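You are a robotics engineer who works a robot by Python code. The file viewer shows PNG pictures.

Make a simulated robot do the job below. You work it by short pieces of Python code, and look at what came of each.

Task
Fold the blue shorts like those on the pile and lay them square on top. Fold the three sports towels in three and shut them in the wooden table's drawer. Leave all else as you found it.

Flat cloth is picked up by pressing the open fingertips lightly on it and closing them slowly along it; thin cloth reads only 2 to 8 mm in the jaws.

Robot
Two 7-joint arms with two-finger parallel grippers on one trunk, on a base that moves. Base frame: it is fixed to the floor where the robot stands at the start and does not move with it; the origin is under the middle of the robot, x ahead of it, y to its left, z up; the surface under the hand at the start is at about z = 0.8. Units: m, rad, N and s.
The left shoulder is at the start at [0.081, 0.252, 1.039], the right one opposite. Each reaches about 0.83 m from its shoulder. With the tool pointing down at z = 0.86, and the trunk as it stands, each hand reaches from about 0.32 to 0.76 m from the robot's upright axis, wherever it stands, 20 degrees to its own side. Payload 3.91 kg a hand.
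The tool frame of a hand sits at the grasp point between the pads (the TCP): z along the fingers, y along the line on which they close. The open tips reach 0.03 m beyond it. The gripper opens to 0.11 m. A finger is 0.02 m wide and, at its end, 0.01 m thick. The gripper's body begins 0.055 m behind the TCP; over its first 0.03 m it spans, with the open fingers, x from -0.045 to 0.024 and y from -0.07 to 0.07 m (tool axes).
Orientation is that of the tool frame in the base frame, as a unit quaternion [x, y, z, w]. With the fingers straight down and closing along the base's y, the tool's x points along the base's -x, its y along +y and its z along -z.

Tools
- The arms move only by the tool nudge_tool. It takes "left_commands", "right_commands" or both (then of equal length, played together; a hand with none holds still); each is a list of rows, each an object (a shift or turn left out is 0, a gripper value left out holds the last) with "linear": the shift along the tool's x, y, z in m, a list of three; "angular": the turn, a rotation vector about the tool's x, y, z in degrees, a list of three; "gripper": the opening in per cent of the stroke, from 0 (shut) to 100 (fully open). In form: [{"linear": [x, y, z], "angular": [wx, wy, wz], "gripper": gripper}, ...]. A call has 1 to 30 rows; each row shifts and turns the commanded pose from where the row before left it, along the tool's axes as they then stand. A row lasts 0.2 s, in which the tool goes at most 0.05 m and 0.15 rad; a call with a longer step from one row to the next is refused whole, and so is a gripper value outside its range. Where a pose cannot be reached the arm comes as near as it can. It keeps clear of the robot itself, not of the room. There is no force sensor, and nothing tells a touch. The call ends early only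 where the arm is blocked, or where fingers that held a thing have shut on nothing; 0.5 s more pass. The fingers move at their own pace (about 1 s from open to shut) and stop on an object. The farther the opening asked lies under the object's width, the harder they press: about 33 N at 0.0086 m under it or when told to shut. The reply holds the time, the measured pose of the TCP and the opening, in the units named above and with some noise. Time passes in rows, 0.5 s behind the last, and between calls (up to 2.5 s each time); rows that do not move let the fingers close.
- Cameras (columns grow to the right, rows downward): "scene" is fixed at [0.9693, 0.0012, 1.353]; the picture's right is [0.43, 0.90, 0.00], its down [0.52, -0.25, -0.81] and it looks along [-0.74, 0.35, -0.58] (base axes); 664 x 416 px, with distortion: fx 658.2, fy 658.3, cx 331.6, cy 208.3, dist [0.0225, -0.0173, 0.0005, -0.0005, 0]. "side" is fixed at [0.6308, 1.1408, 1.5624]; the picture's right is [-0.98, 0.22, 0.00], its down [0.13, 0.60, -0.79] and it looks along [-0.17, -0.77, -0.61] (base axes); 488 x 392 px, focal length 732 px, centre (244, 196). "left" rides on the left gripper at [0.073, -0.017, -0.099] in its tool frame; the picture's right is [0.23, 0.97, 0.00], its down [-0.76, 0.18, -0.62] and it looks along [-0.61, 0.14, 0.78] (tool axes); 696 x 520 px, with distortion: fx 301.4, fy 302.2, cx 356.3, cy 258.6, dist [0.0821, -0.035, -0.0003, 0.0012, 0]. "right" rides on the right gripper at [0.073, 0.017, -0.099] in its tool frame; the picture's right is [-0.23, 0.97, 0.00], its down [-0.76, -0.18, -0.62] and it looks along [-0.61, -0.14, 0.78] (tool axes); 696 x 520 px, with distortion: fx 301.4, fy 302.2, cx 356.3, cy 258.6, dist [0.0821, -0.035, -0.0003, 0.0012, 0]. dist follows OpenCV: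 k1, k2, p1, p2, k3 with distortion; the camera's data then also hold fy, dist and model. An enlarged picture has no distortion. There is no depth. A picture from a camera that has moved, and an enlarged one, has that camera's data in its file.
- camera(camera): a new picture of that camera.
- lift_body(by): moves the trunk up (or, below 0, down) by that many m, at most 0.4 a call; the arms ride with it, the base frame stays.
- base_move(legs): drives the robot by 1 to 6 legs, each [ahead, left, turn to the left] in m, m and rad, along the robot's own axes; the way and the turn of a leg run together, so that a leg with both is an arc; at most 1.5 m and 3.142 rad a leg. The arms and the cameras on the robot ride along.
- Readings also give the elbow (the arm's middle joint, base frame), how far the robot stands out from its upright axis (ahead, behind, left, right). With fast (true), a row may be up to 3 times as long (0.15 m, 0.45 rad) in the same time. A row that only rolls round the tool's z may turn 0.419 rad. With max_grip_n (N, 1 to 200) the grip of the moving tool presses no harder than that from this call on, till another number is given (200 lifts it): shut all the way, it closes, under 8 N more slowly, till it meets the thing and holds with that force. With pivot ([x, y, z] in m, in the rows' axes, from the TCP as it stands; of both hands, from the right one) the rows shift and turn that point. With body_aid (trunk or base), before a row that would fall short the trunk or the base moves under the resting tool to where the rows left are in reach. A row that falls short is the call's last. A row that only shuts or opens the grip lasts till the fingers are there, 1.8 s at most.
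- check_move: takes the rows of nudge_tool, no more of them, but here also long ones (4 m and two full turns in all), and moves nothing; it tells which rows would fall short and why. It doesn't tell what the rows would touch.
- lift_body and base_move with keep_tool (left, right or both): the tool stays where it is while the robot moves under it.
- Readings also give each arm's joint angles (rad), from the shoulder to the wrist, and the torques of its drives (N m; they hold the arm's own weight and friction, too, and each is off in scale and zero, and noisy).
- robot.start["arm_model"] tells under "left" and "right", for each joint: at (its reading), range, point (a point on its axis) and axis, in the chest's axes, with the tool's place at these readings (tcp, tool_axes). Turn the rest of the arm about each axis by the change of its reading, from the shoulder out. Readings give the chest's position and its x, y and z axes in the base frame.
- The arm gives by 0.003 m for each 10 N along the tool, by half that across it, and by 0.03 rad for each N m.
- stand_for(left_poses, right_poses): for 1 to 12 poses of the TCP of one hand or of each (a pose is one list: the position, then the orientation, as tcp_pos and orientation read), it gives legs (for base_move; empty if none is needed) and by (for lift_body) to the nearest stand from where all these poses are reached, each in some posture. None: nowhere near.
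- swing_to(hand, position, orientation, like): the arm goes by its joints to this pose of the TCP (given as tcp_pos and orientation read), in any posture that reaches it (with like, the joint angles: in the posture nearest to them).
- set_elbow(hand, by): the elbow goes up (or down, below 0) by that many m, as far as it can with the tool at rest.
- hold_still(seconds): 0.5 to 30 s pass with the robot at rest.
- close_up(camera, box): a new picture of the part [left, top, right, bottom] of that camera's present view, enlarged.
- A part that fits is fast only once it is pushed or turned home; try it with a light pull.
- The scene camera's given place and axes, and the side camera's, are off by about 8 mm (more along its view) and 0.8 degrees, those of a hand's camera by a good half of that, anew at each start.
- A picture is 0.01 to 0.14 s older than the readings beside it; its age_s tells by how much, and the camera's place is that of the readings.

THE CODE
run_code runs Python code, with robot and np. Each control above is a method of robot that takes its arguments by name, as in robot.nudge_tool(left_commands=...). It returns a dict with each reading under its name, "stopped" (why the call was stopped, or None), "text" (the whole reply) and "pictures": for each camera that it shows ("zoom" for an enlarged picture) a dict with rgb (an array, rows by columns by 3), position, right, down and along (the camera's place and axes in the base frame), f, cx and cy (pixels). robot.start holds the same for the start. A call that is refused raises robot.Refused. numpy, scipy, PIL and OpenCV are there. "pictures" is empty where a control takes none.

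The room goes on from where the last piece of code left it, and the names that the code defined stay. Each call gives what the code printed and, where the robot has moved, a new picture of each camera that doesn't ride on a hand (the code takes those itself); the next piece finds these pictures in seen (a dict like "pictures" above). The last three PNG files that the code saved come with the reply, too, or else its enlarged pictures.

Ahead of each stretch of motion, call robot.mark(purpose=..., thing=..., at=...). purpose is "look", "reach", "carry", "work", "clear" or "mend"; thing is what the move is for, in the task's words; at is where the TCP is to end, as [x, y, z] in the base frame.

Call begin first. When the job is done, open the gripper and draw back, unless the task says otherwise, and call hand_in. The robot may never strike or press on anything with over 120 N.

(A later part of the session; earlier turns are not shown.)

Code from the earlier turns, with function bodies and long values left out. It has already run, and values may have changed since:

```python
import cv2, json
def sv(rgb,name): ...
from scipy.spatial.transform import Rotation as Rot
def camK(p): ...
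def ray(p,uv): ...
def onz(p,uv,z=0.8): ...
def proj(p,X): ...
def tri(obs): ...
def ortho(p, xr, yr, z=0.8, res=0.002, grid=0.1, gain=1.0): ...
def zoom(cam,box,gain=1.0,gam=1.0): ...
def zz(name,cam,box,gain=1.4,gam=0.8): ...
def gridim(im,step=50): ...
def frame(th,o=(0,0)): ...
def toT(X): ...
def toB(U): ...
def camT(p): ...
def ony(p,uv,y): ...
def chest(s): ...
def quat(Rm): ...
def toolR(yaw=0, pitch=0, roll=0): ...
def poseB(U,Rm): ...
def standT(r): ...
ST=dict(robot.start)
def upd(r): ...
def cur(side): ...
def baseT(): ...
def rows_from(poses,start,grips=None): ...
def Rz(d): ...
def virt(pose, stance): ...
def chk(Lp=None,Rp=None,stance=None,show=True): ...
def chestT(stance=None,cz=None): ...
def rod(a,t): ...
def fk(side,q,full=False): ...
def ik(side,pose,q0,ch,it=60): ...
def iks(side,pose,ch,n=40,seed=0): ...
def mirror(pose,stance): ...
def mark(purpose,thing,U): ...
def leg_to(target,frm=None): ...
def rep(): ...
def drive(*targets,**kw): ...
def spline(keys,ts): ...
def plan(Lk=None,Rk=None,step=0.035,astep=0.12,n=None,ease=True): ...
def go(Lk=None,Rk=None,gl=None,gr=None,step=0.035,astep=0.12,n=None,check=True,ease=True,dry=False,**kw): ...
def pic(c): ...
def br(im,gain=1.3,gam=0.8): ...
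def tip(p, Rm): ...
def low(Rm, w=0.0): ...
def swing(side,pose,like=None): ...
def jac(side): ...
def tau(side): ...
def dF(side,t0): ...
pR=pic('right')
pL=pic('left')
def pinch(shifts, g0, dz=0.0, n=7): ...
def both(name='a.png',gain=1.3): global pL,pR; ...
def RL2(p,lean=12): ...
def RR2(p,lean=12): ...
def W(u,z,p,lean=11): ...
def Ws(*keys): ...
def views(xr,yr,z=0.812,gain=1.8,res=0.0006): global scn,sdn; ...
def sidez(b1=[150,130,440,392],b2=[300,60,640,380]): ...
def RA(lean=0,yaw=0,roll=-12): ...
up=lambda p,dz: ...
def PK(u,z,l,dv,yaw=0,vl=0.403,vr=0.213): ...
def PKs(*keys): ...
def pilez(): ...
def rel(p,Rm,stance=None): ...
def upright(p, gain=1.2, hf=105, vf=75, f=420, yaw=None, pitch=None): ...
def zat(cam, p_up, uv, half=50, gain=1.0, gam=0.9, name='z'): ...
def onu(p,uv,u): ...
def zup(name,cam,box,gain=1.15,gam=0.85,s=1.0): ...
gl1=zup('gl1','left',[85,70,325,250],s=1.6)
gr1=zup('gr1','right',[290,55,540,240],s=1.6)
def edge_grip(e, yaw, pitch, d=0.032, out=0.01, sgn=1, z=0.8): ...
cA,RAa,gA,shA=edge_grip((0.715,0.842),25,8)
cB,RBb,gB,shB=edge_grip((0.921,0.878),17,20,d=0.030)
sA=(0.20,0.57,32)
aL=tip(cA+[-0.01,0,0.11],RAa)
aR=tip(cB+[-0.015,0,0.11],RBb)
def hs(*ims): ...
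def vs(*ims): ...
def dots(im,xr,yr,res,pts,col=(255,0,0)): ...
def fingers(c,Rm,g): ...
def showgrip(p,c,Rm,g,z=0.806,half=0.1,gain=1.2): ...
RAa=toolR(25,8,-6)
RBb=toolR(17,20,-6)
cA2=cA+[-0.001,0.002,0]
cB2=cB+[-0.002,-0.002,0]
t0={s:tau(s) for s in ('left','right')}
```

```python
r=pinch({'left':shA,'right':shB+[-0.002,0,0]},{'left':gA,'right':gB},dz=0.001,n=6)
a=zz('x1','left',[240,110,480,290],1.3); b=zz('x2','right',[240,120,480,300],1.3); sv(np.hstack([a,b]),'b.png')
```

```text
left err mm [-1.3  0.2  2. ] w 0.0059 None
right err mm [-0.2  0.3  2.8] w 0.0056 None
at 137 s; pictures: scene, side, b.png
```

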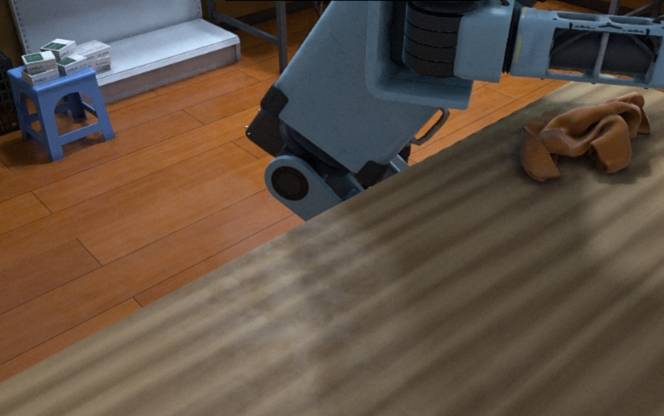

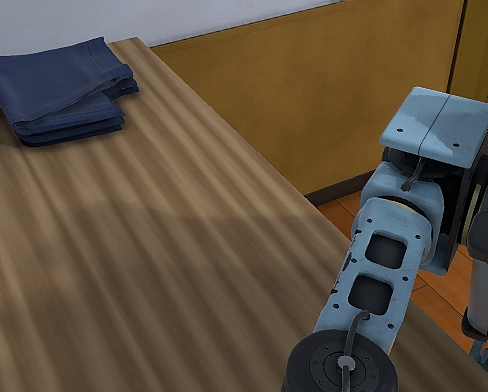

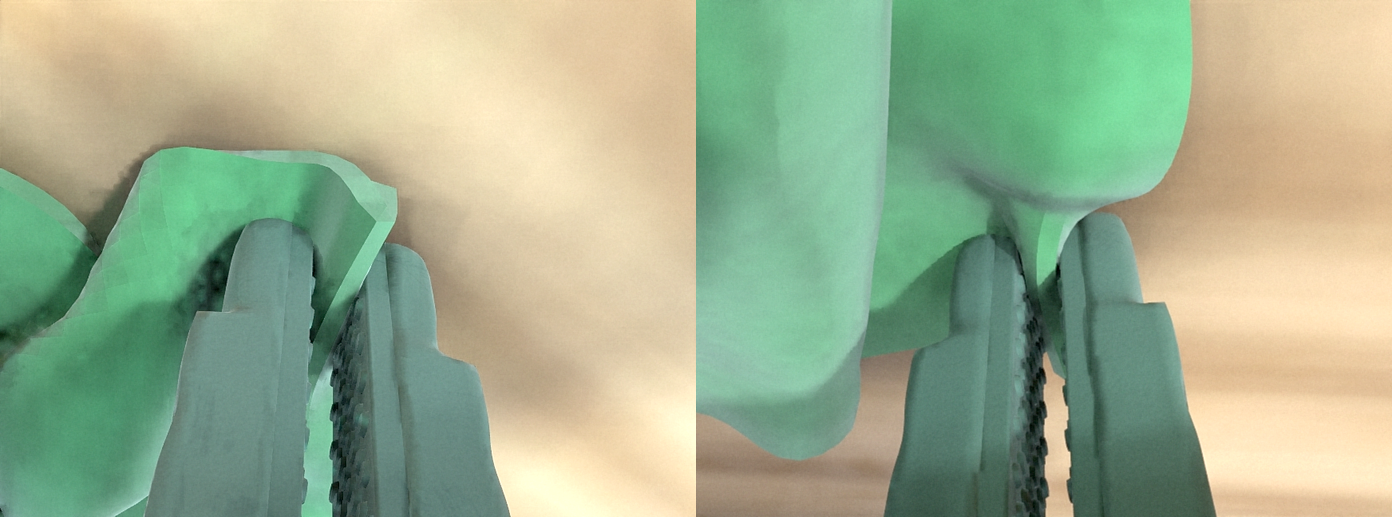

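```python
def HT(c,yaw,w,pitch=0,splay=0):
    # two hands holding an edge: centre c, facing yaw (table frame), tips w apart; pitch>0: fingers point ahead; splay>0: fingers converge
    Ry=Rz(yaw); Rp=Rot.from_euler('y',-pitch,degrees=True).as_matrix()
    out=[]
    for s in (1,-1):
        Rm=Ry@Rp@Rot.from_euler('x',-s*splay,degrees=True).as_matrix()@toolR(-90)
        out.append(tip(np.array(c,float)+Ry@np.array([0,s*w/2,0]),Rm))
    return out
def HTs(*keys):
    PP=[HT(*k) for k in keys]; return [p[0] for p in PP],[p[1] for p in PP]
pl,Rl=cur('left'); pr,Rr=cur('right')
k1L=tip([0.725,0.82,0.88],toolR(18,8,-3)); k1R=tip([0.925,0.85,0.88],toolR(15,20,-3))
k2=HT([0.79,0.80,1.0],80,0.225,8,0); k3=HT([0.74,0.76,1.14],55,0.24,20,0)
mark('carry','green sports towel',k3[0][0])
go([k1L,k2[0],k3[0]],[k1R,k2[1],k3[1]],dry=True)
```

```text
CHECK 12 left hand would fall short: row 10, 11, 12 (row 10: the arm would meet the robot's body; short by 0.009 m and 0.035 rad; the last pose is in reach with the trunk moved by 0.05 m; with body_aid the robot looks for a place from which the rows are in reach)
at 137 s; pictures: scene, side
```

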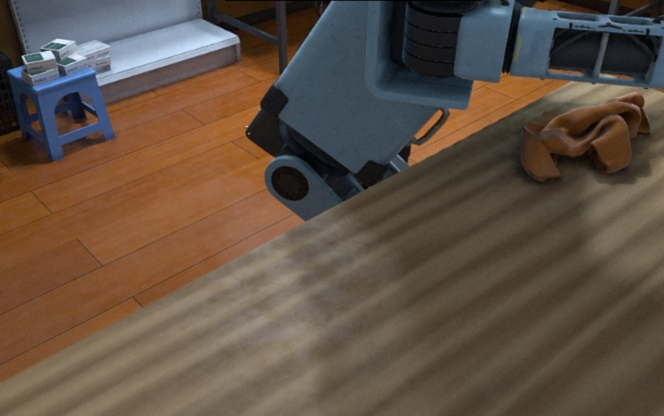

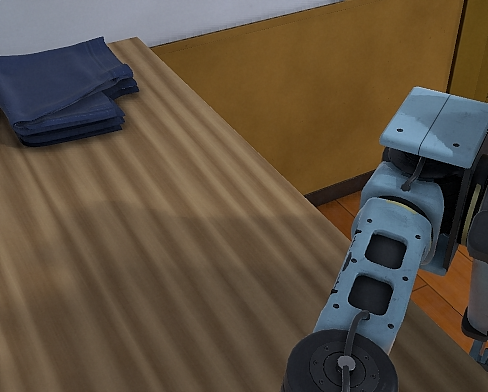

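```python
k2=HT([0.79,0.825,1.0],80,0.222,8,3); k3=HT([0.75,0.84,1.14],50,0.235,20,8)
r=go([k1L,k2[0],k3[0]],[k1R,k2[1],k3[1]],step=0.03); rep(); both()
```

```text
CHECK 13 right hand would fall short: row 5, 7 (row 5: the arm is stretched; short by 0.009 m and 0.035 rad; another posture of the arm reaches the last pose; with body_aid the robot looks for a place from which the rows are in reach)
Traceback (most recent call last):
  File "code71", line 3, in <module>
    r=go([k1L,k2[0],k3[0]],[k1R,k2[1],k3[1]],step=0.03); rep(); both()
  File "code14", line 56, in go
    raise RuntimeError('not in reach')
RuntimeError: not in reach
at 137 s; pictures: scene, side
```

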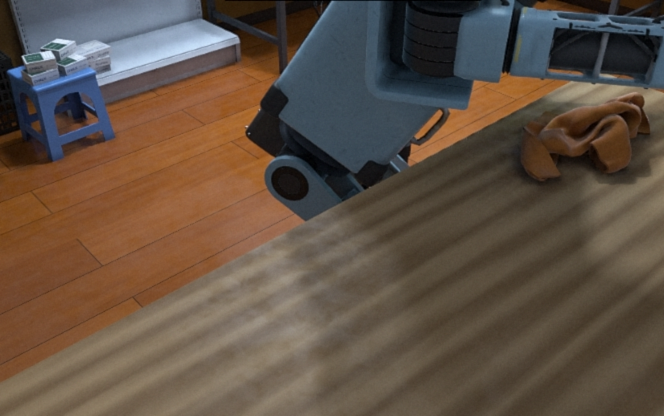

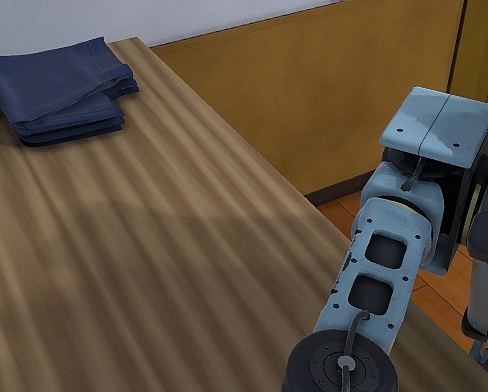

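```python
k1L=tip([0.712,0.815,0.88],toolR(15,8,-3)); k1R=tip([0.915,0.835,0.88],toolR(10,20,-2))
k2=HT([0.76,0.82,1.0],72,0.222,16,2); k3=HT([0.73,0.835,1.14],48,0.235,22,8)
r=go([k1L,k2[0],k3[0]],[k1R,k2[1],k3[1]],step=0.03); rep(); both()
```

```text
left err mm [-0.1  0.   1. ] deg 0.27 w 0.0059 N 14
right err mm [-1.  -0.1  0.3] deg 0.31 w 0.0053 N 14
left [0.632  0.9082 1.1685] z [ 0.36  0.18 -0.92] y [0.62 0.69 0.38] w 0.0059 q [ 2.68  0.28 -1.36  1.38  1.65 -1.8  -0.19] elb [0.33 1.03 1.21]
right [0.8119 0.7452 1.1678] z [ 0.15  0.37 -0.92] y [0.62 0.69 0.37] w 0.0053 q [ 2.62  0.52 -1.36  1.2  -1.39  1.71 -1.09] elb [0.7  0.43 1.18]
base [ 0.199  0.571 32.389] chest [0.252 0.603 1.049] t 140.6 stopped None
at 141 s; pictures: scene, side, a.png
```

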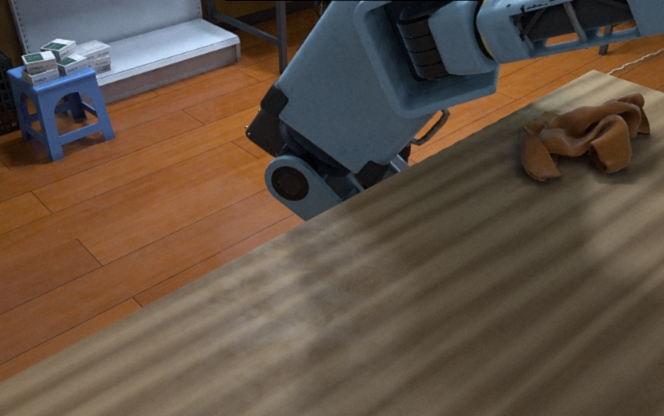

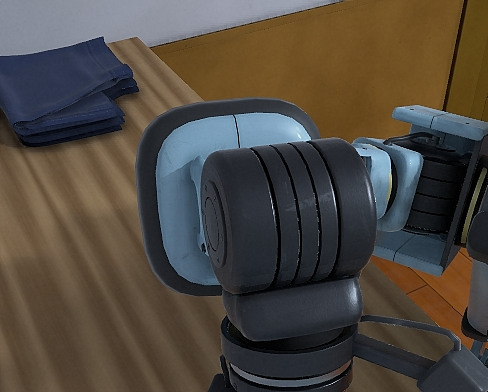

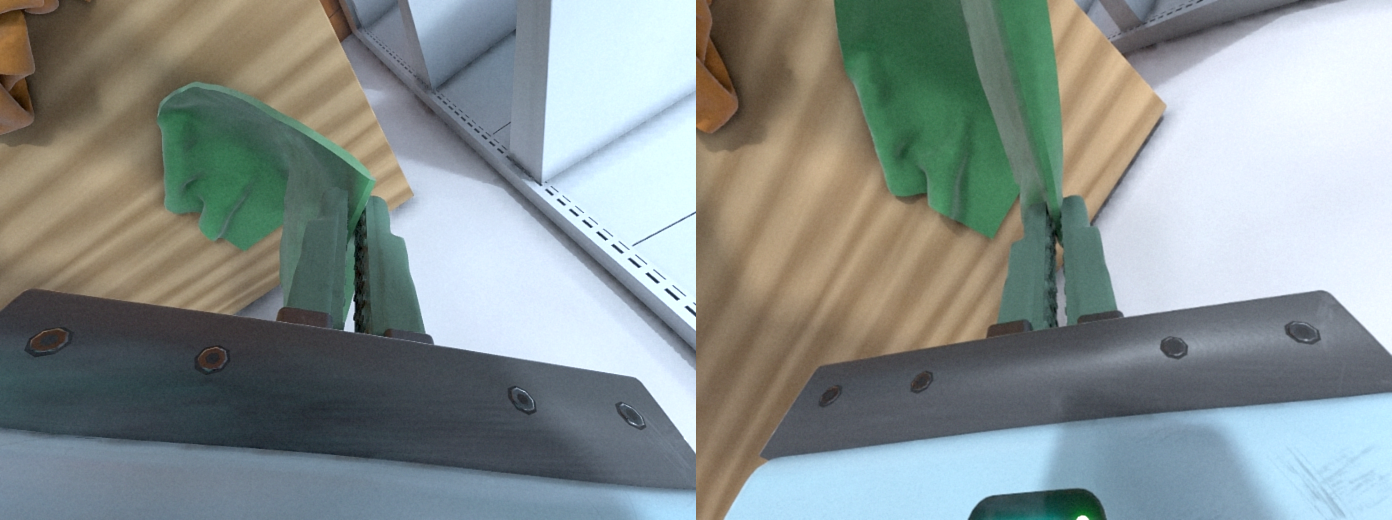

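```python
for n,a,b in [('C',(170,212),(893-696,195)),('D',(243,252),(993-696,237))]:
    X,e=tri([(pL,a),(pR,b)]); print(n,X.round(3),np.round(e,4))
sv(hs(ortho(pL,(0.55,1.0),(0.55,1.0),z=0.806,res=0.0008,grid=0.05,gain=1.3),ortho(pR,(0.55,1.0),(0.55,1.0),z=0.806,res=0.0008,grid=0.05,gain=1.3)),'o.png')
a=zz('x1','left',[140,60,420,270],1.3); b=zz('x2','right',[120,0,440,240],1.3); sv(np.hstack([a,b]),'b.png')
```

```text
C [0.755 0.642 0.815] [0.0028 0.0028]
D [0.902 0.648 0.815] [0.0051 0.0051]
at 142 s; pictures: o.png, b.png
```

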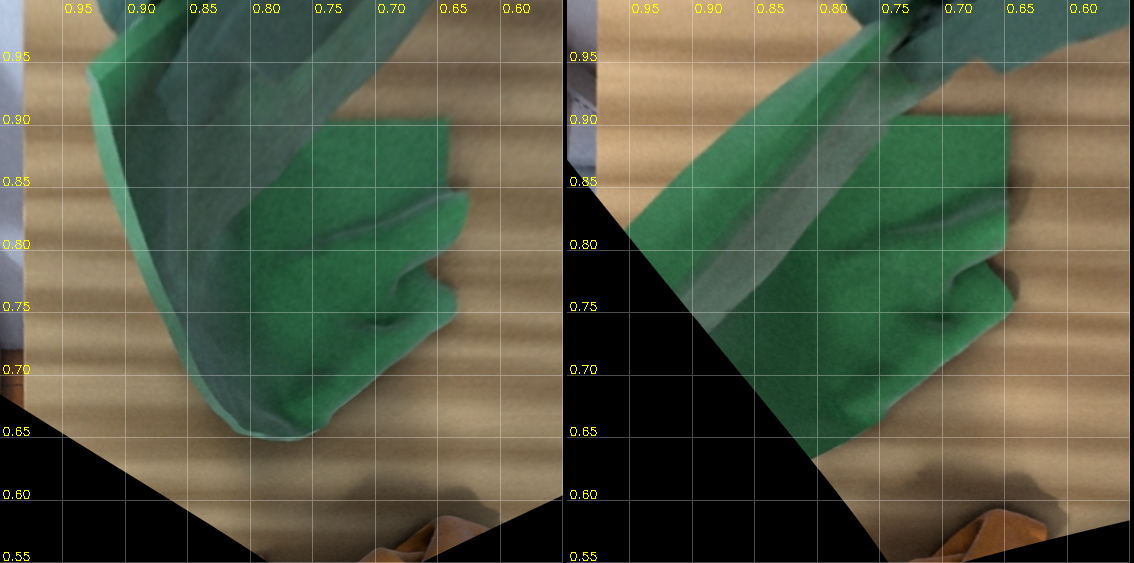

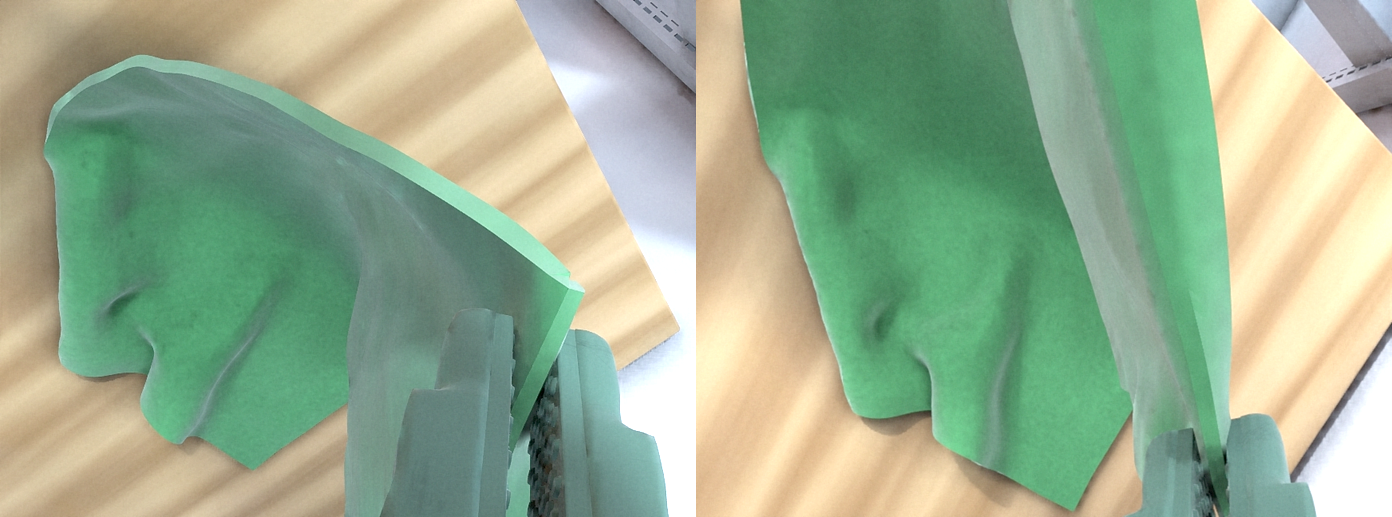

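```python
sF=(0.21,0.12,0); vF=0.12
b=tuple(baseT())
hang=HT([0.91,vF-0.06,1.325],0,0.245,58,8)
go([virt(hang[0],sF)],[virt(hang[1],sF)],dry=True)
keys=[([0.91,vF-0.06,1.325],0,0.245,58,8),([1.0,vF,1.29],0,0.245,60,8),([0.82,vF,1.15],0,0.245,30,8),([0.63,vF,0.97],0,0.245,-5,8),([0.76,vF,0.825],0,0.245,-20,4),([0.94,vF,0.86],0,0.245,5,0),([0.94,vF,0.803],0,0.245,-3,0),([0.79,vF,0.96],0,0.245,20,4),([0.645,vF,0.83],0,0.245,35,4),([0.64,vF,0.81],0,0.2,12,0)]
Lp,Rp=HTs(*keys); chk(Lp,Rp,sF)
for side,ps in (('left',Lp),('right',Rp)):
    q=ST[side+'_joint angles']
    for p in ps:
        q,e,pts=ik(side,p,q,chestT(sF)); print(side,q.round(2),round(e,4),pts[3].round(2),pts[5].round(2))
```

```text
CHECK 7 every row is in reach
left hand would fall short: row 6, 7 (row 6: the arm is stretched; short by 0.005 m and 0.017 rad; another posture of the arm reaches the last pose; with body_aid the robot looks for a place from which the rows are in reach)
right hand would fall short: row 6, 7 (row 6: the arm is stretched; short by 0.008 m and 0.017 rad; another posture of the arm reaches the last pose; with body_aid the robot looks for a place from which the rows are in reach)
left [ 2.81  0.11 -1.33  0.79  1.29 -1.37 -0.93] 0.0 [0.55 0.38 1.25] [0.73 0.21 1.44]
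left [ 2.73 -0.01 -1.31  0.31  1.32 -1.15 -1.3 ] 0.0003 [0.57 0.34 1.22] [0.81 0.27 1.4 ]
left [ 2.6   0.46 -1.29  1.41  1.54 -1.69 -0.63] 0.0 [0.57 0.49 1.18] [0.71 0.27 1.34]
left [ 2.3   0.66 -1.27  1.98  1.95 -1.75 -0.16] 0.0 [0.57 0.55 1.09] [0.65 0.27 1.19]
left [ 2.08  0.38 -1.45  1.23  1.79 -1.8  -0.67] 0.0002 [0.61 0.47 1.02] [0.83 0.26 1.03]
left [ 2.22 -0.12 -1.49  0.17  1.48 -1.55 -1.28] 0.0023 [0.62 0.3  1.06] [0.92 0.24 1.08]
left [ 2.13 -0.12 -1.53  0.15  1.53 -1.59 -1.3 ] 0.0378 [0.62 0.3  1.03] [0.92 0.25 1.02]
left [ 2.44 -0.22 -1.51  0.06  1.56 -1.77 -1.29] 0.1549 [0.59 0.27 1.13] [0.89 0.21 1.21]
left [ 2.17 -0.37 -1.57  0.06  1.41 -1.59 -1.11] 0.3319 [0.59 0.22 1.04] [0.88 0.12 1.05]
left [ 2.12 -0.37 -1.57  0.06  1.51 -1.79 -1.12] 0.2562 [0.59 0.22 1.03] [0.88 0.12 1.01]
right [ 2.81  0.39 -1.37  0.96 -1.76  1.36 -1.03] 0.0001 [ 0.54 -0.23  1.24] [ 0.73 -0.09  1.44]
right [ 2.74 -0.05 -1.36  0.24 -1.77  1.13 -1.33] 0.0002 [ 0.56 -0.09  1.22] [ 0.81 -0.03  1.4 ]
right [ 2.64  0.46 -1.35  1.4  -1.56  1.65 -0.63] 0.0 [ 0.56 -0.26  1.19] [ 0.71 -0.03  1.34]
right [ 2.36  0.67 -1.34  1.98 -1.16  1.71 -0.17] 0.0 [ 0.56 -0.32  1.1 ] [ 0.65 -0.03  1.19]
right [ 2.12  0.38 -1.52  1.23 -1.31  1.77 -0.68] 0.0002 [ 0.61 -0.23  1.03] [ 0.83 -0.02  1.03]
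right [ 2.22 -0.15 -1.55  0.12 -1.6   1.55 -1.31] 0.0036 [ 0.61 -0.05  1.06] [ 0.92 -0.    1.08]
right [ 2.14 -0.14 -1.57  0.12 -1.56  1.59 -1.31] 0.0383 [ 0.61 -0.06  1.03] [ 0.92 -0.01  1.02]
right [ 2.45 -0.22 -1.59  0.06 -1.49  1.76 -1.29] 0.154 [ 0.59 -0.03  1.13] [0.88 0.03 1.21]
right [ 2.17 -0.37 -1.57  0.06 -1.72  1.59 -1.11] 0.3308 [0.59 0.02 1.04] [0.88 0.12 1.05]
right [ 2.12 -0.37 -1.57  0.06 -1.63  1.79 -1.12] 0.2552 [0.59 0.02 1.03] [0.88 0.12 1.02]
at 142 s; pictures: scene, side
```

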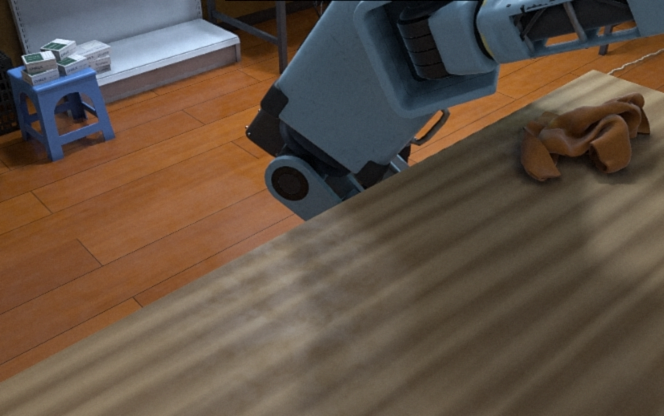

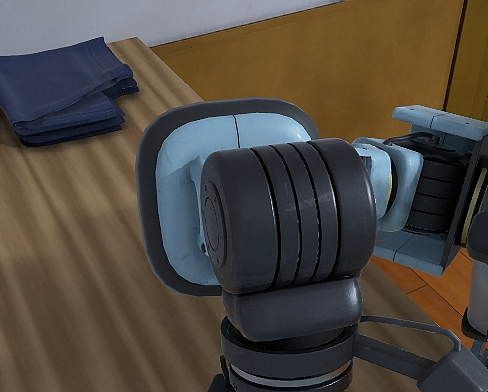

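```python
sF=(0.235,0.12,0)
hang=HT([0.935,vF-0.06,1.325],0,0.245,58,8)
mark('carry','green sports towel',hang[0][0])
r=go([virt(hang[0],sF)],[virt(hang[1],sF)],step=0.03); rep()
both()
```

```text
left err mm [ 0.4 -1.3  0.9] deg 0.41 w 0.0056 N 8
right err mm [-1.9  1.4  1. ] deg 0.14 w 0.0053 N 8
left [0.7332 0.9873 1.3416] z [ 0.79  0.33 -0.52] y [0.45 0.28 0.85] w 0.0056 q [ 2.8   0.1  -1.29  0.78  1.26 -1.39 -0.94] elb [0.35 0.97 1.24]
right [0.8665 0.776  1.3417] z [ 0.63  0.57 -0.52] y [0.45 0.28 0.85] w 0.0053 q [ 2.8   0.38 -1.32  0.96 -1.79  1.38 -1.03] elb [0.67 0.45 1.23]
base [ 0.199  0.571 32.389] chest [0.252 0.604 1.049] t 143.9 stopped None
at 144 s; pictures: scene, side, a.png
```

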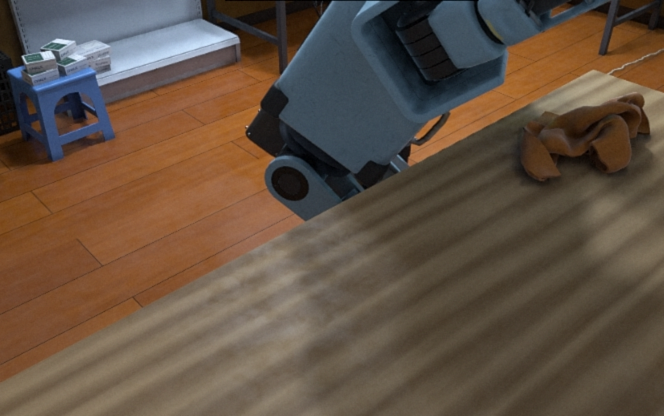

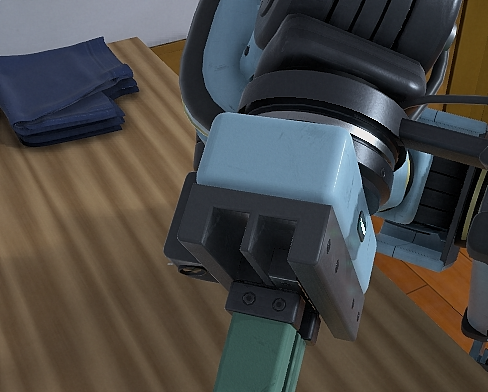

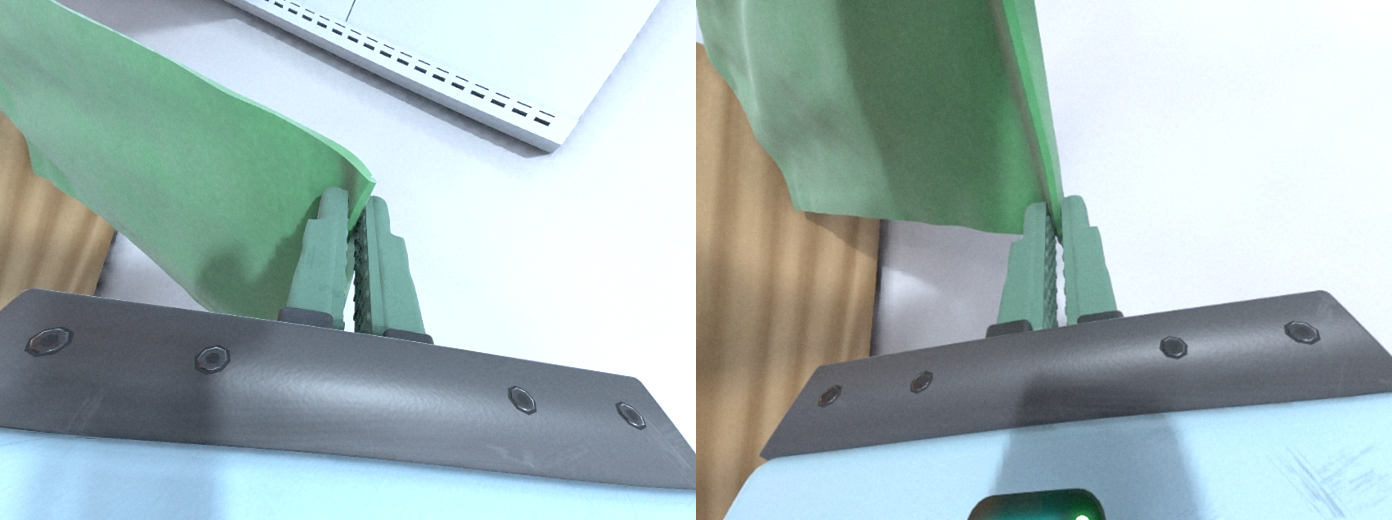

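```python
r=drive((0.195,0.35,16),sF); rep(); both()
```

```text
left [0.9072 0.1857 1.3414] z [ 0.84 -0.15 -0.52] y [ 0.53 -0.01  0.85] w 0.0056 q [ 2.8   0.1  -1.29  0.79  1.26 -1.38 -0.94] elb [0.58 0.38 1.24]
right [ 0.9061 -0.0654  1.3421] z [ 0.84  0.14 -0.52] y [ 0.53 -0.    0.85] w 0.0053 q [ 2.8   0.38 -1.32  0.96 -1.79  1.38 -1.03] elb [ 0.56 -0.23  1.23]
base [ 0.231  0.12  -0.155] chest [0.295 0.121 1.049] t 152.1 stopped None
at 153 s; pictures: scene, side, a.png
```

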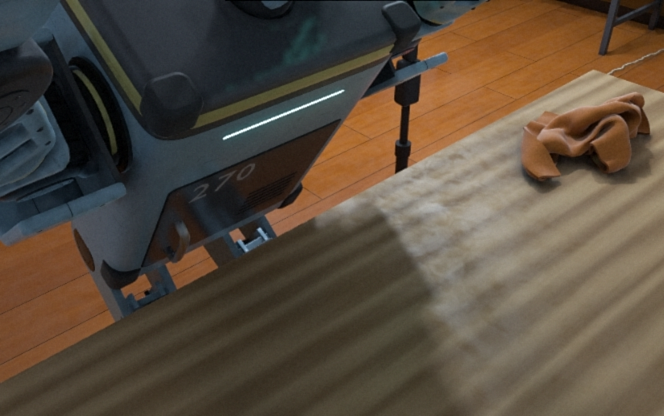

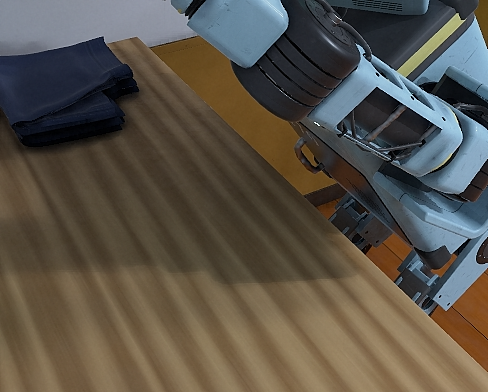

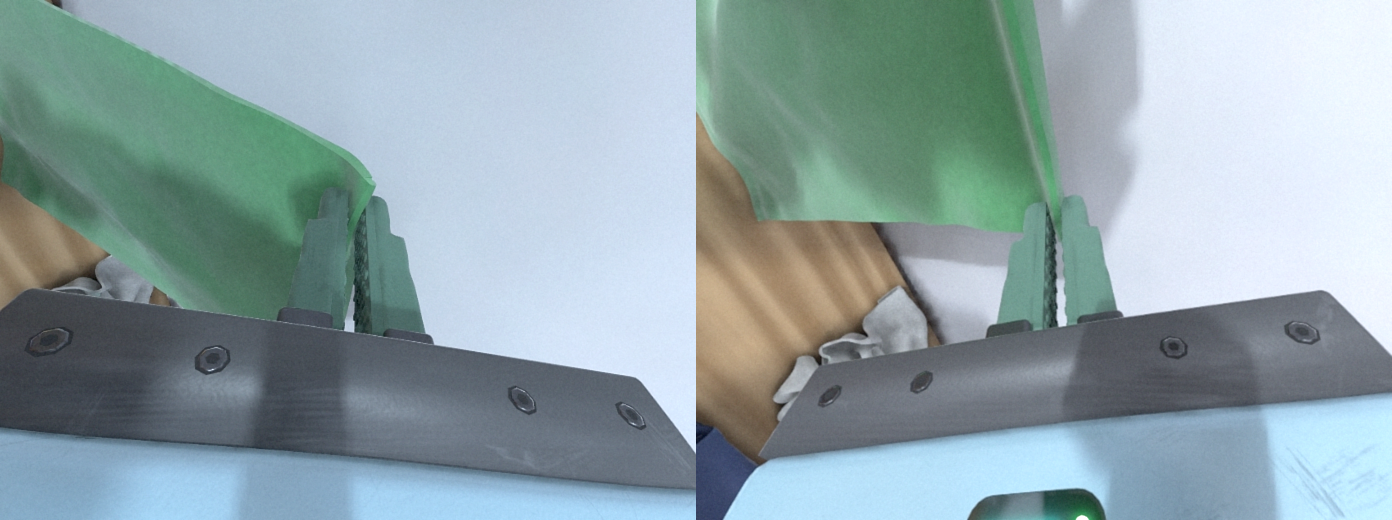

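```python
print(tri([(pL,(1,184)),(pR,(61,219))]))
for v in (-0.06,-0.08,-0.1): print(ony(pR,(61,219),v).round(3))
a=zz('x1','left',[0,60,300,284],1.1); b=zz('x2','right',[0,30,280,240],1.1); sv(np.hstack([a,b]),'b.png')
```

```text
(array([ 0.90800143, -0.08284389,  0.81131292]), [0.009939291802507693, 0.009939291802507617])
[ 0.889 -0.06   0.994]
[ 0.914 -0.08   0.839]
[ 0.938 -0.1    0.684]
at 154 s; pictures: b.png
```

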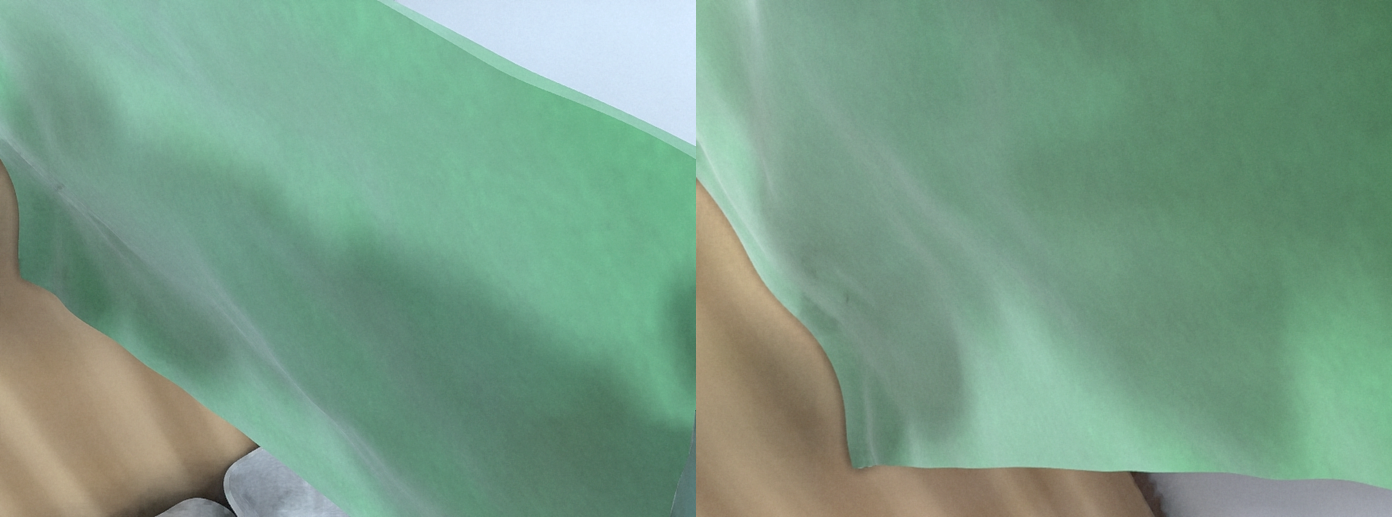

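```python
mark('work','green sports towel',HT([0.47,vF,0.98],0,0.245,0,8)[0][0])
r=go(*HTs(([1.0,vF-0.02,1.32],0,0.245,58,8),([0.975,vF,1.285],0,0.245,55,8)),step=0.025)
sF2=(0.07,0.12,0)
r=drive(sF2); rep(); both()
```

```text
CHECK 6 left hand would fall short: row 2, 3 (row 2: the arm is stretched; short by 0.004 m and 0.0 rad; another posture of the arm reaches the last pose; with body_aid the robot looks for a place from which the rows are in reach)
right hand would fall short: row 3 (row 3: the arm is stretched; short by 0.005 m and 0.0 rad; another posture of the arm reaches the last pose; with body_aid the robot looks for a place from which the rows are in reach)
Traceback (most recent call last):
  File "code78", line 3, in <module>
    r=go(*HTs(([1.0,vF-0.02,1.32],0,0.245,58,8),([0.975,vF,1.285],0,0.245,55,8)),step=0.025)
  File "code14", line 56, in go
    raise RuntimeError('not in reach')
RuntimeError: not in reach
at 154 s; pictures: scene, side
```

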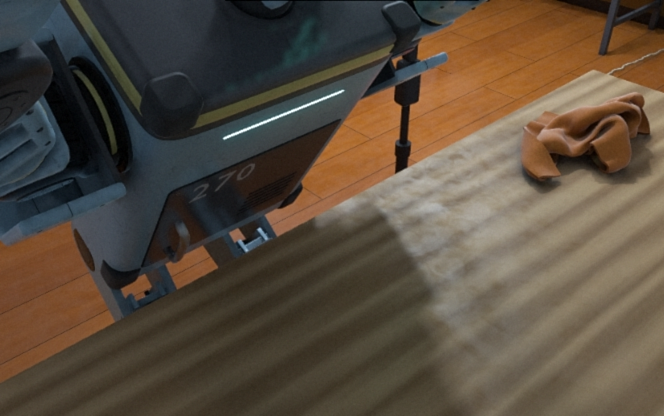

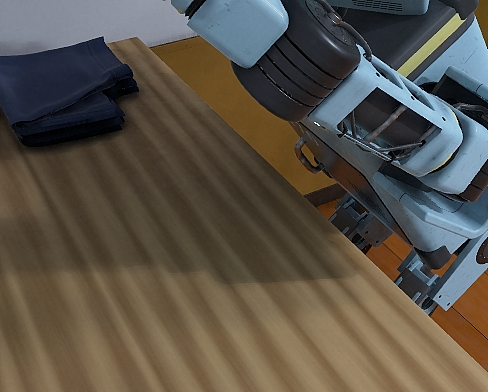

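```python
r=go(*HTs(([0.965,vF,1.285],0,0.245,56,8)),step=0.02)
sF2=(0.08,0.12,0)
r=drive(sF2); rep(); both()
```

```text
left err mm [-0.4 -0.8 -0.5] deg 0.15 w 0.0056 N 5
right err mm [ 0.4  1.3 -0.3] deg 0.38 w 0.0053 N 5
left [0.7887 0.2478 1.3014] z [ 0.82 -0.13 -0.55] y [ 0.56 -0.    0.83] w 0.0056 q [ 2.7   0.23 -1.28  0.86  1.25 -1.36 -1.  ] elb [0.44 0.42 1.22]
right [ 0.7897 -0.0038  1.3017] z [ 0.82  0.15 -0.55] y [0.56 0.   0.83] w 0.0053 q [ 2.73  0.23 -1.35  0.84 -1.82  1.32 -1.  ] elb [ 0.43 -0.18  1.22]
base [ 0.082  0.122 -0.098] chest [0.144 0.122 1.049] t 157.5 stopped None
at 158 s; pictures: scene, side, a.png
```

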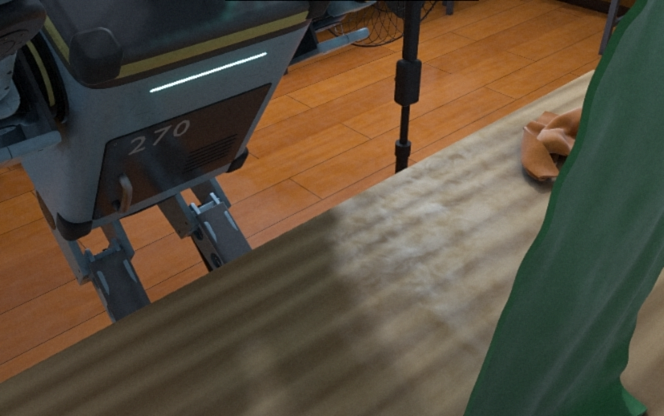

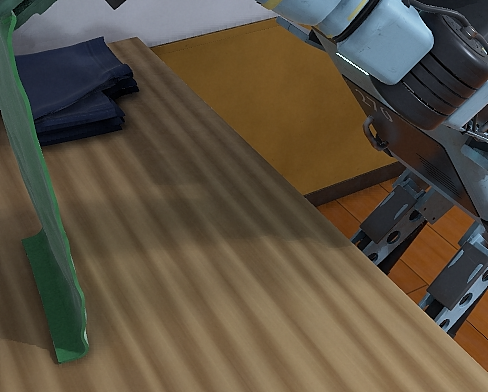

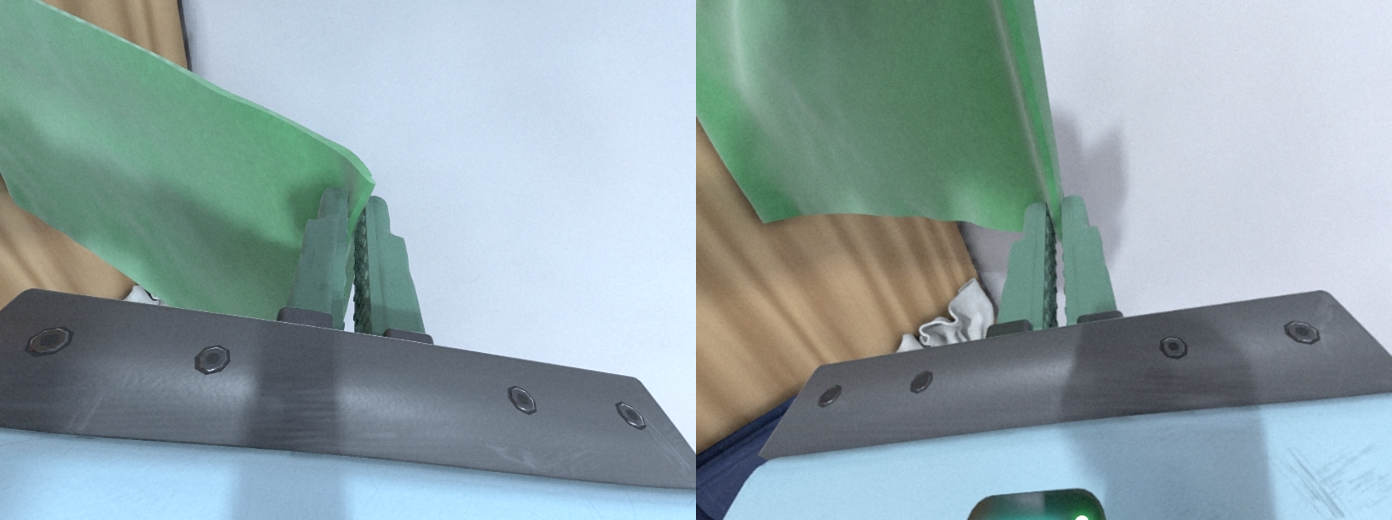

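```python
sdn=pic('side'); E=onz(sdn,[(23,240),(58,363)],0.805); print(E.round(3),np.linalg.norm(E[0]-E[1]))
ks=[([0.70,vF,1.19],0,0.247,38,8),([0.585,vF,1.085],0,0.247,18,8),([0.49,vF,0.99],0,0.247,0,8)]
go(*HTs(*ks),dry=True)
r=go(*HTs(*ks),step=0.03); rep(); both()
views((0.36,0.92),(-0.12,0.36),z=0.805,res=0.0008,gain=1.4)
```

```text
[[ 0.809 -0.021  0.805]
 [ 0.839  0.243  0.805]] 0.26585793971877403
CHECK 12 every row is in reach
left err mm [ 0.2 -1.1  0.1] deg 0.39 w 0.0056 N 14
right err mm [ 0.3  0.4 -0.3] deg 0.73 w 0.0053 N 14
left [0.4902 0.2466 1.0198] z [ 0.   -0.14 -0.99] y [1. 0. 0.] w 0.0056 q [ 2.35  0.67 -1.23  2.06  1.94 -1.75 -0.09] elb [0.43 0.56 1.1 ]
right [ 0.4903 -0.0073  1.0194] z [ 0.01  0.15 -0.99] y [1.   0.   0.01] w 0.0053 q [ 2.42  0.7  -1.32  2.06 -1.17  1.69 -0.14] elb [ 0.42 -0.32  1.12]
base [ 0.082  0.122 -0.098] chest [0.144 0.122 1.049] t 164.2 stopped None
at 166 s; pictures: scene, side, a.png, o.png
```

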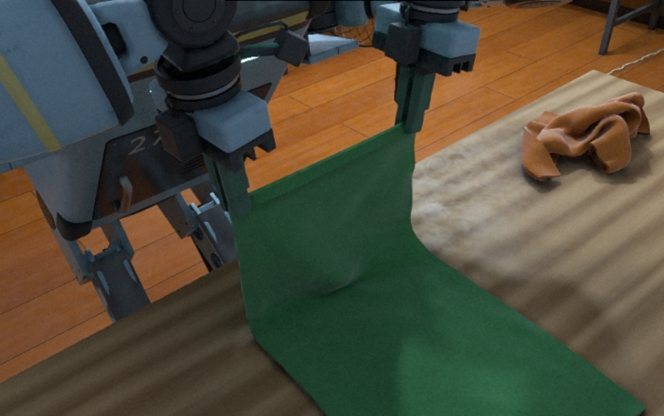

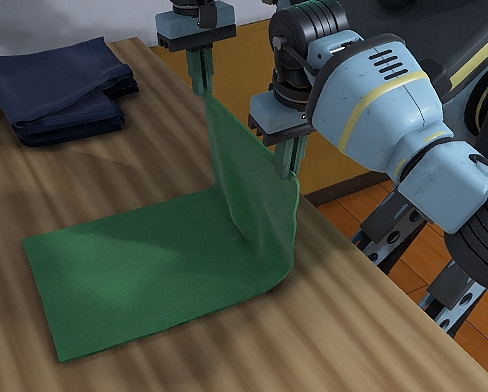

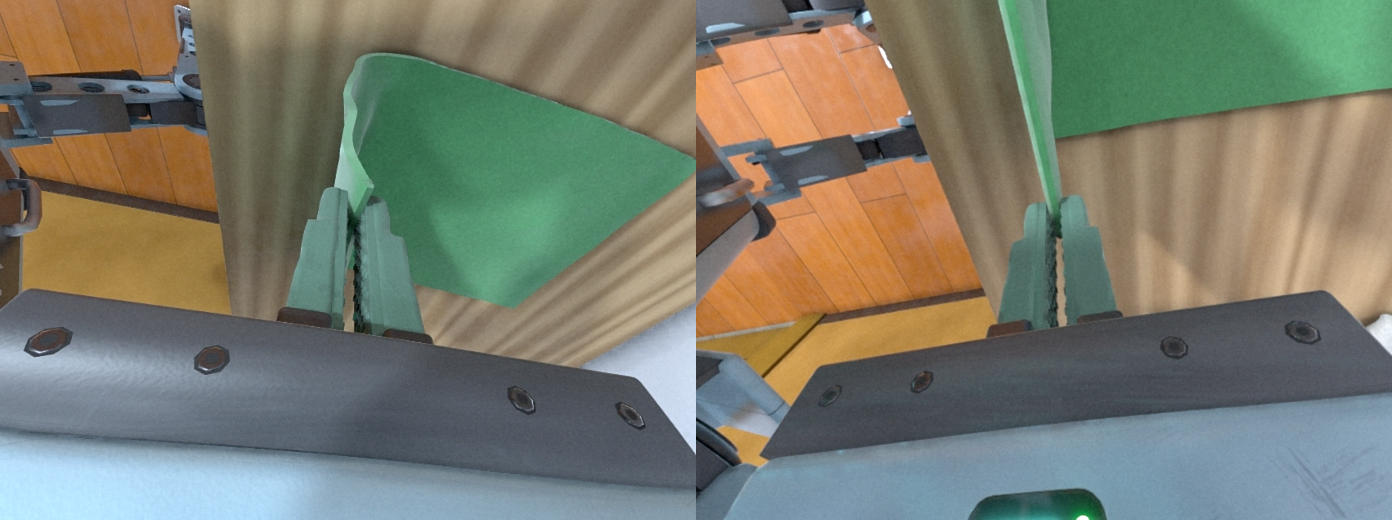

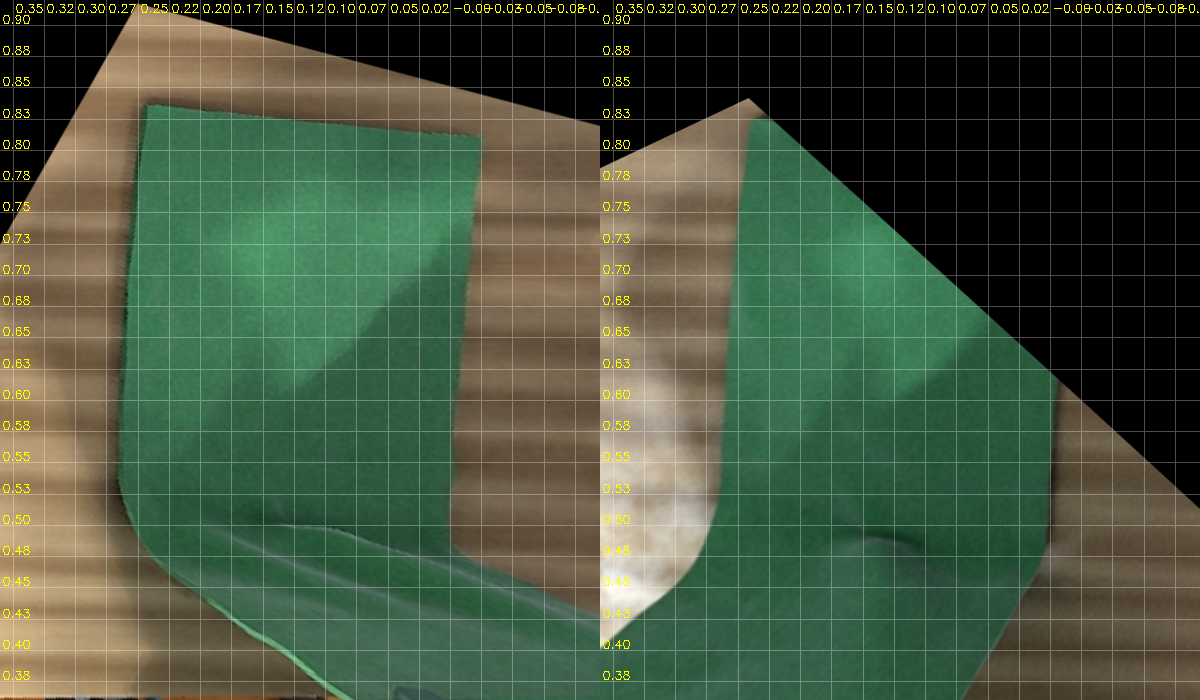

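```python
TW={'far':np.array([0.823,0.108]),'yaw':-5.5}
def TS(s,z,pitch,w=0.245,splay=6,off=0.0):
    a=np.radians(TW['yaw']); ax=np.array([np.cos(a),np.sin(a)]); lt=np.array([-np.sin(a),np.cos(a)])
    c=TW['far']-s*ax+off*lt
    return ([c[0],c[1],z],TW['yaw'],w,pitch,splay)
ks=[TS(0.372,0.95,-6,off=-0.002),TS(0.335,0.93,-14,off=-0.002),TS(0.27,0.885,-22,off=-0.002),TS(0.232,0.828,-28,off=-0.002)]
go(*HTs(*ks),dry=True)
r=go(*HTs(*ks),step=0.018); rep(); both()
views((0.36,0.92),(-0.12,0.36),z=0.808,res=0.0008,gain=1.4)
```

```text
CHECK 8 every row is in reach
left err mm [ 0.7 -0.6 -0.6] deg 0.06 w 0.0056 N 15
right err mm [ 0.2 -0.1 -0.8] deg 0.27 w 0.0035 N 15
left [0.6186 0.2513 0.8537] z [-0.48 -0.06 -0.88] y [ 0.88 -0.08 -0.47] w 0.0056 q [ 2.09  0.38 -1.5   1.22  1.92 -1.87 -0.74] elb [0.48 0.47 1.02]
right [0.594  0.0017 0.8535] z [-0.45  0.15 -0.88] y [ 0.88 -0.08 -0.47] w 0.0035 q [ 2.1   0.46 -1.52  1.39 -1.15  1.73 -0.48] elb [ 0.47 -0.25  1.02]
base [ 0.082  0.122 -0.098] chest [0.144 0.122 1.049] t 169.2 stopped None
at 169 s; pictures: scene, side, a.png, o.png
```

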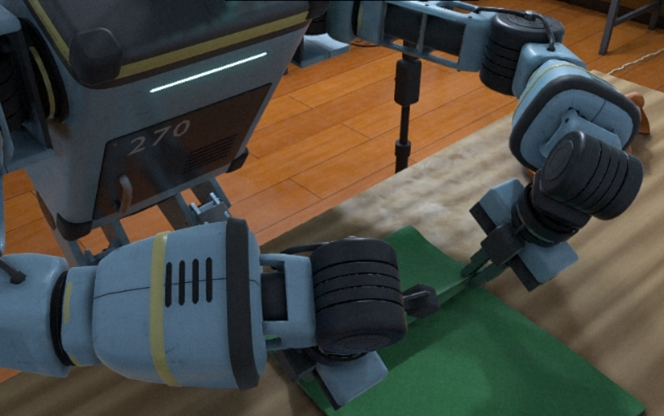

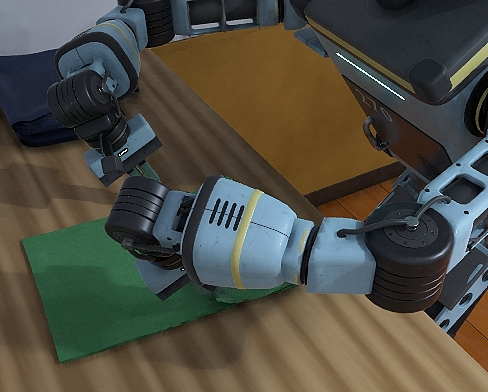

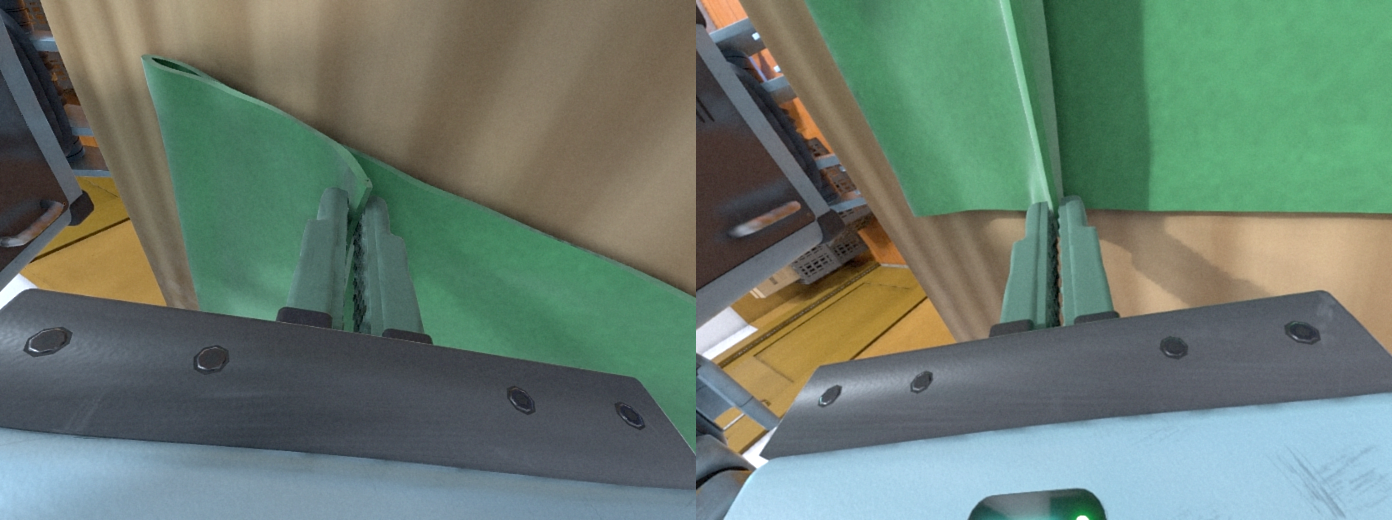

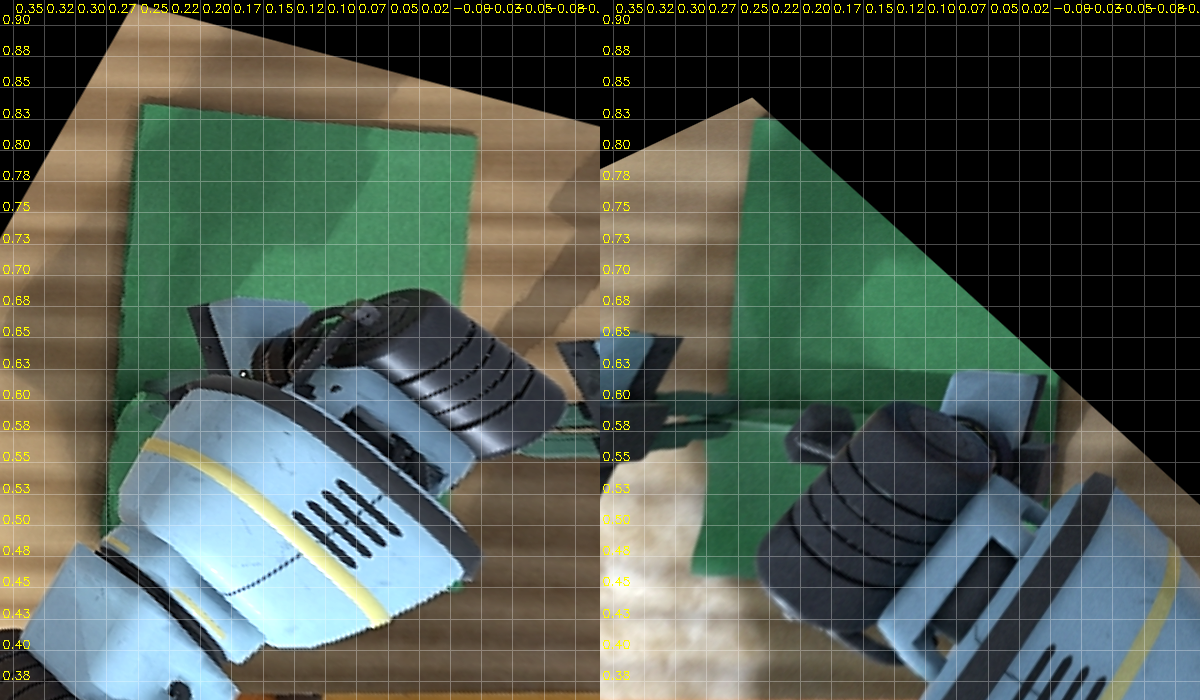

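```python
mark('clear','green sports towel',HT(*TS(0.10,0.88,-3))[0][0])
ks=[TS(0.220,0.834,-26),TS(0.195,0.855,-18),TS(0.085,0.89,-2,w=0.228,splay=2)]
r=go(*HTs(*ks[:2]),gl=[15,38,38],gr=[15,38,38],n=5)
r=go(*HTs(ks[2])); 
mark('reach','green sports towel',HT(*TS(0.011,0.805,-6))[0][0])
b=baseT(); r=drive((0.155,0.115,-2)); rep(); both()
views((0.36,0.92),(-0.12,0.36),z=0.808,res=0.0008,gain=1.4)
```

```text
left err mm [ 1.  -0.6 -0.2] deg 0.2 w 0.042 N 5
right err mm [ 0.2  0.6 -1. ] deg 0.1 w 0.0416 N 5
left err mm [ 0.  -0.4 -0.6] deg 0.29 w 0.042 N 4
right err mm [ 0.6  0.2 -0.6] deg 0.44 w 0.0416 N 4
left [0.8281 0.1994 0.9187] z [-0.04 -0.03 -1.  ] y [ 0.99 -0.13 -0.04] w 0.042 q [ 2.26  0.14 -1.53  0.76  1.65 -1.7  -1.03] elb [0.58 0.37 1.07]
right [ 0.798  -0.0284  0.9185] z [-0.03  0.03 -1.  ] y [ 0.99 -0.13 -0.04] w 0.0416 q [ 2.27  0.26 -1.55  0.99 -1.46  1.68 -0.74] elb [ 0.55 -0.21  1.08]
base [ 0.15   0.116 -2.103] chest [0.218 0.111 1.048] t 173.3 stopped None
at 173 s; pictures: scene, side, a.png, o.png
```

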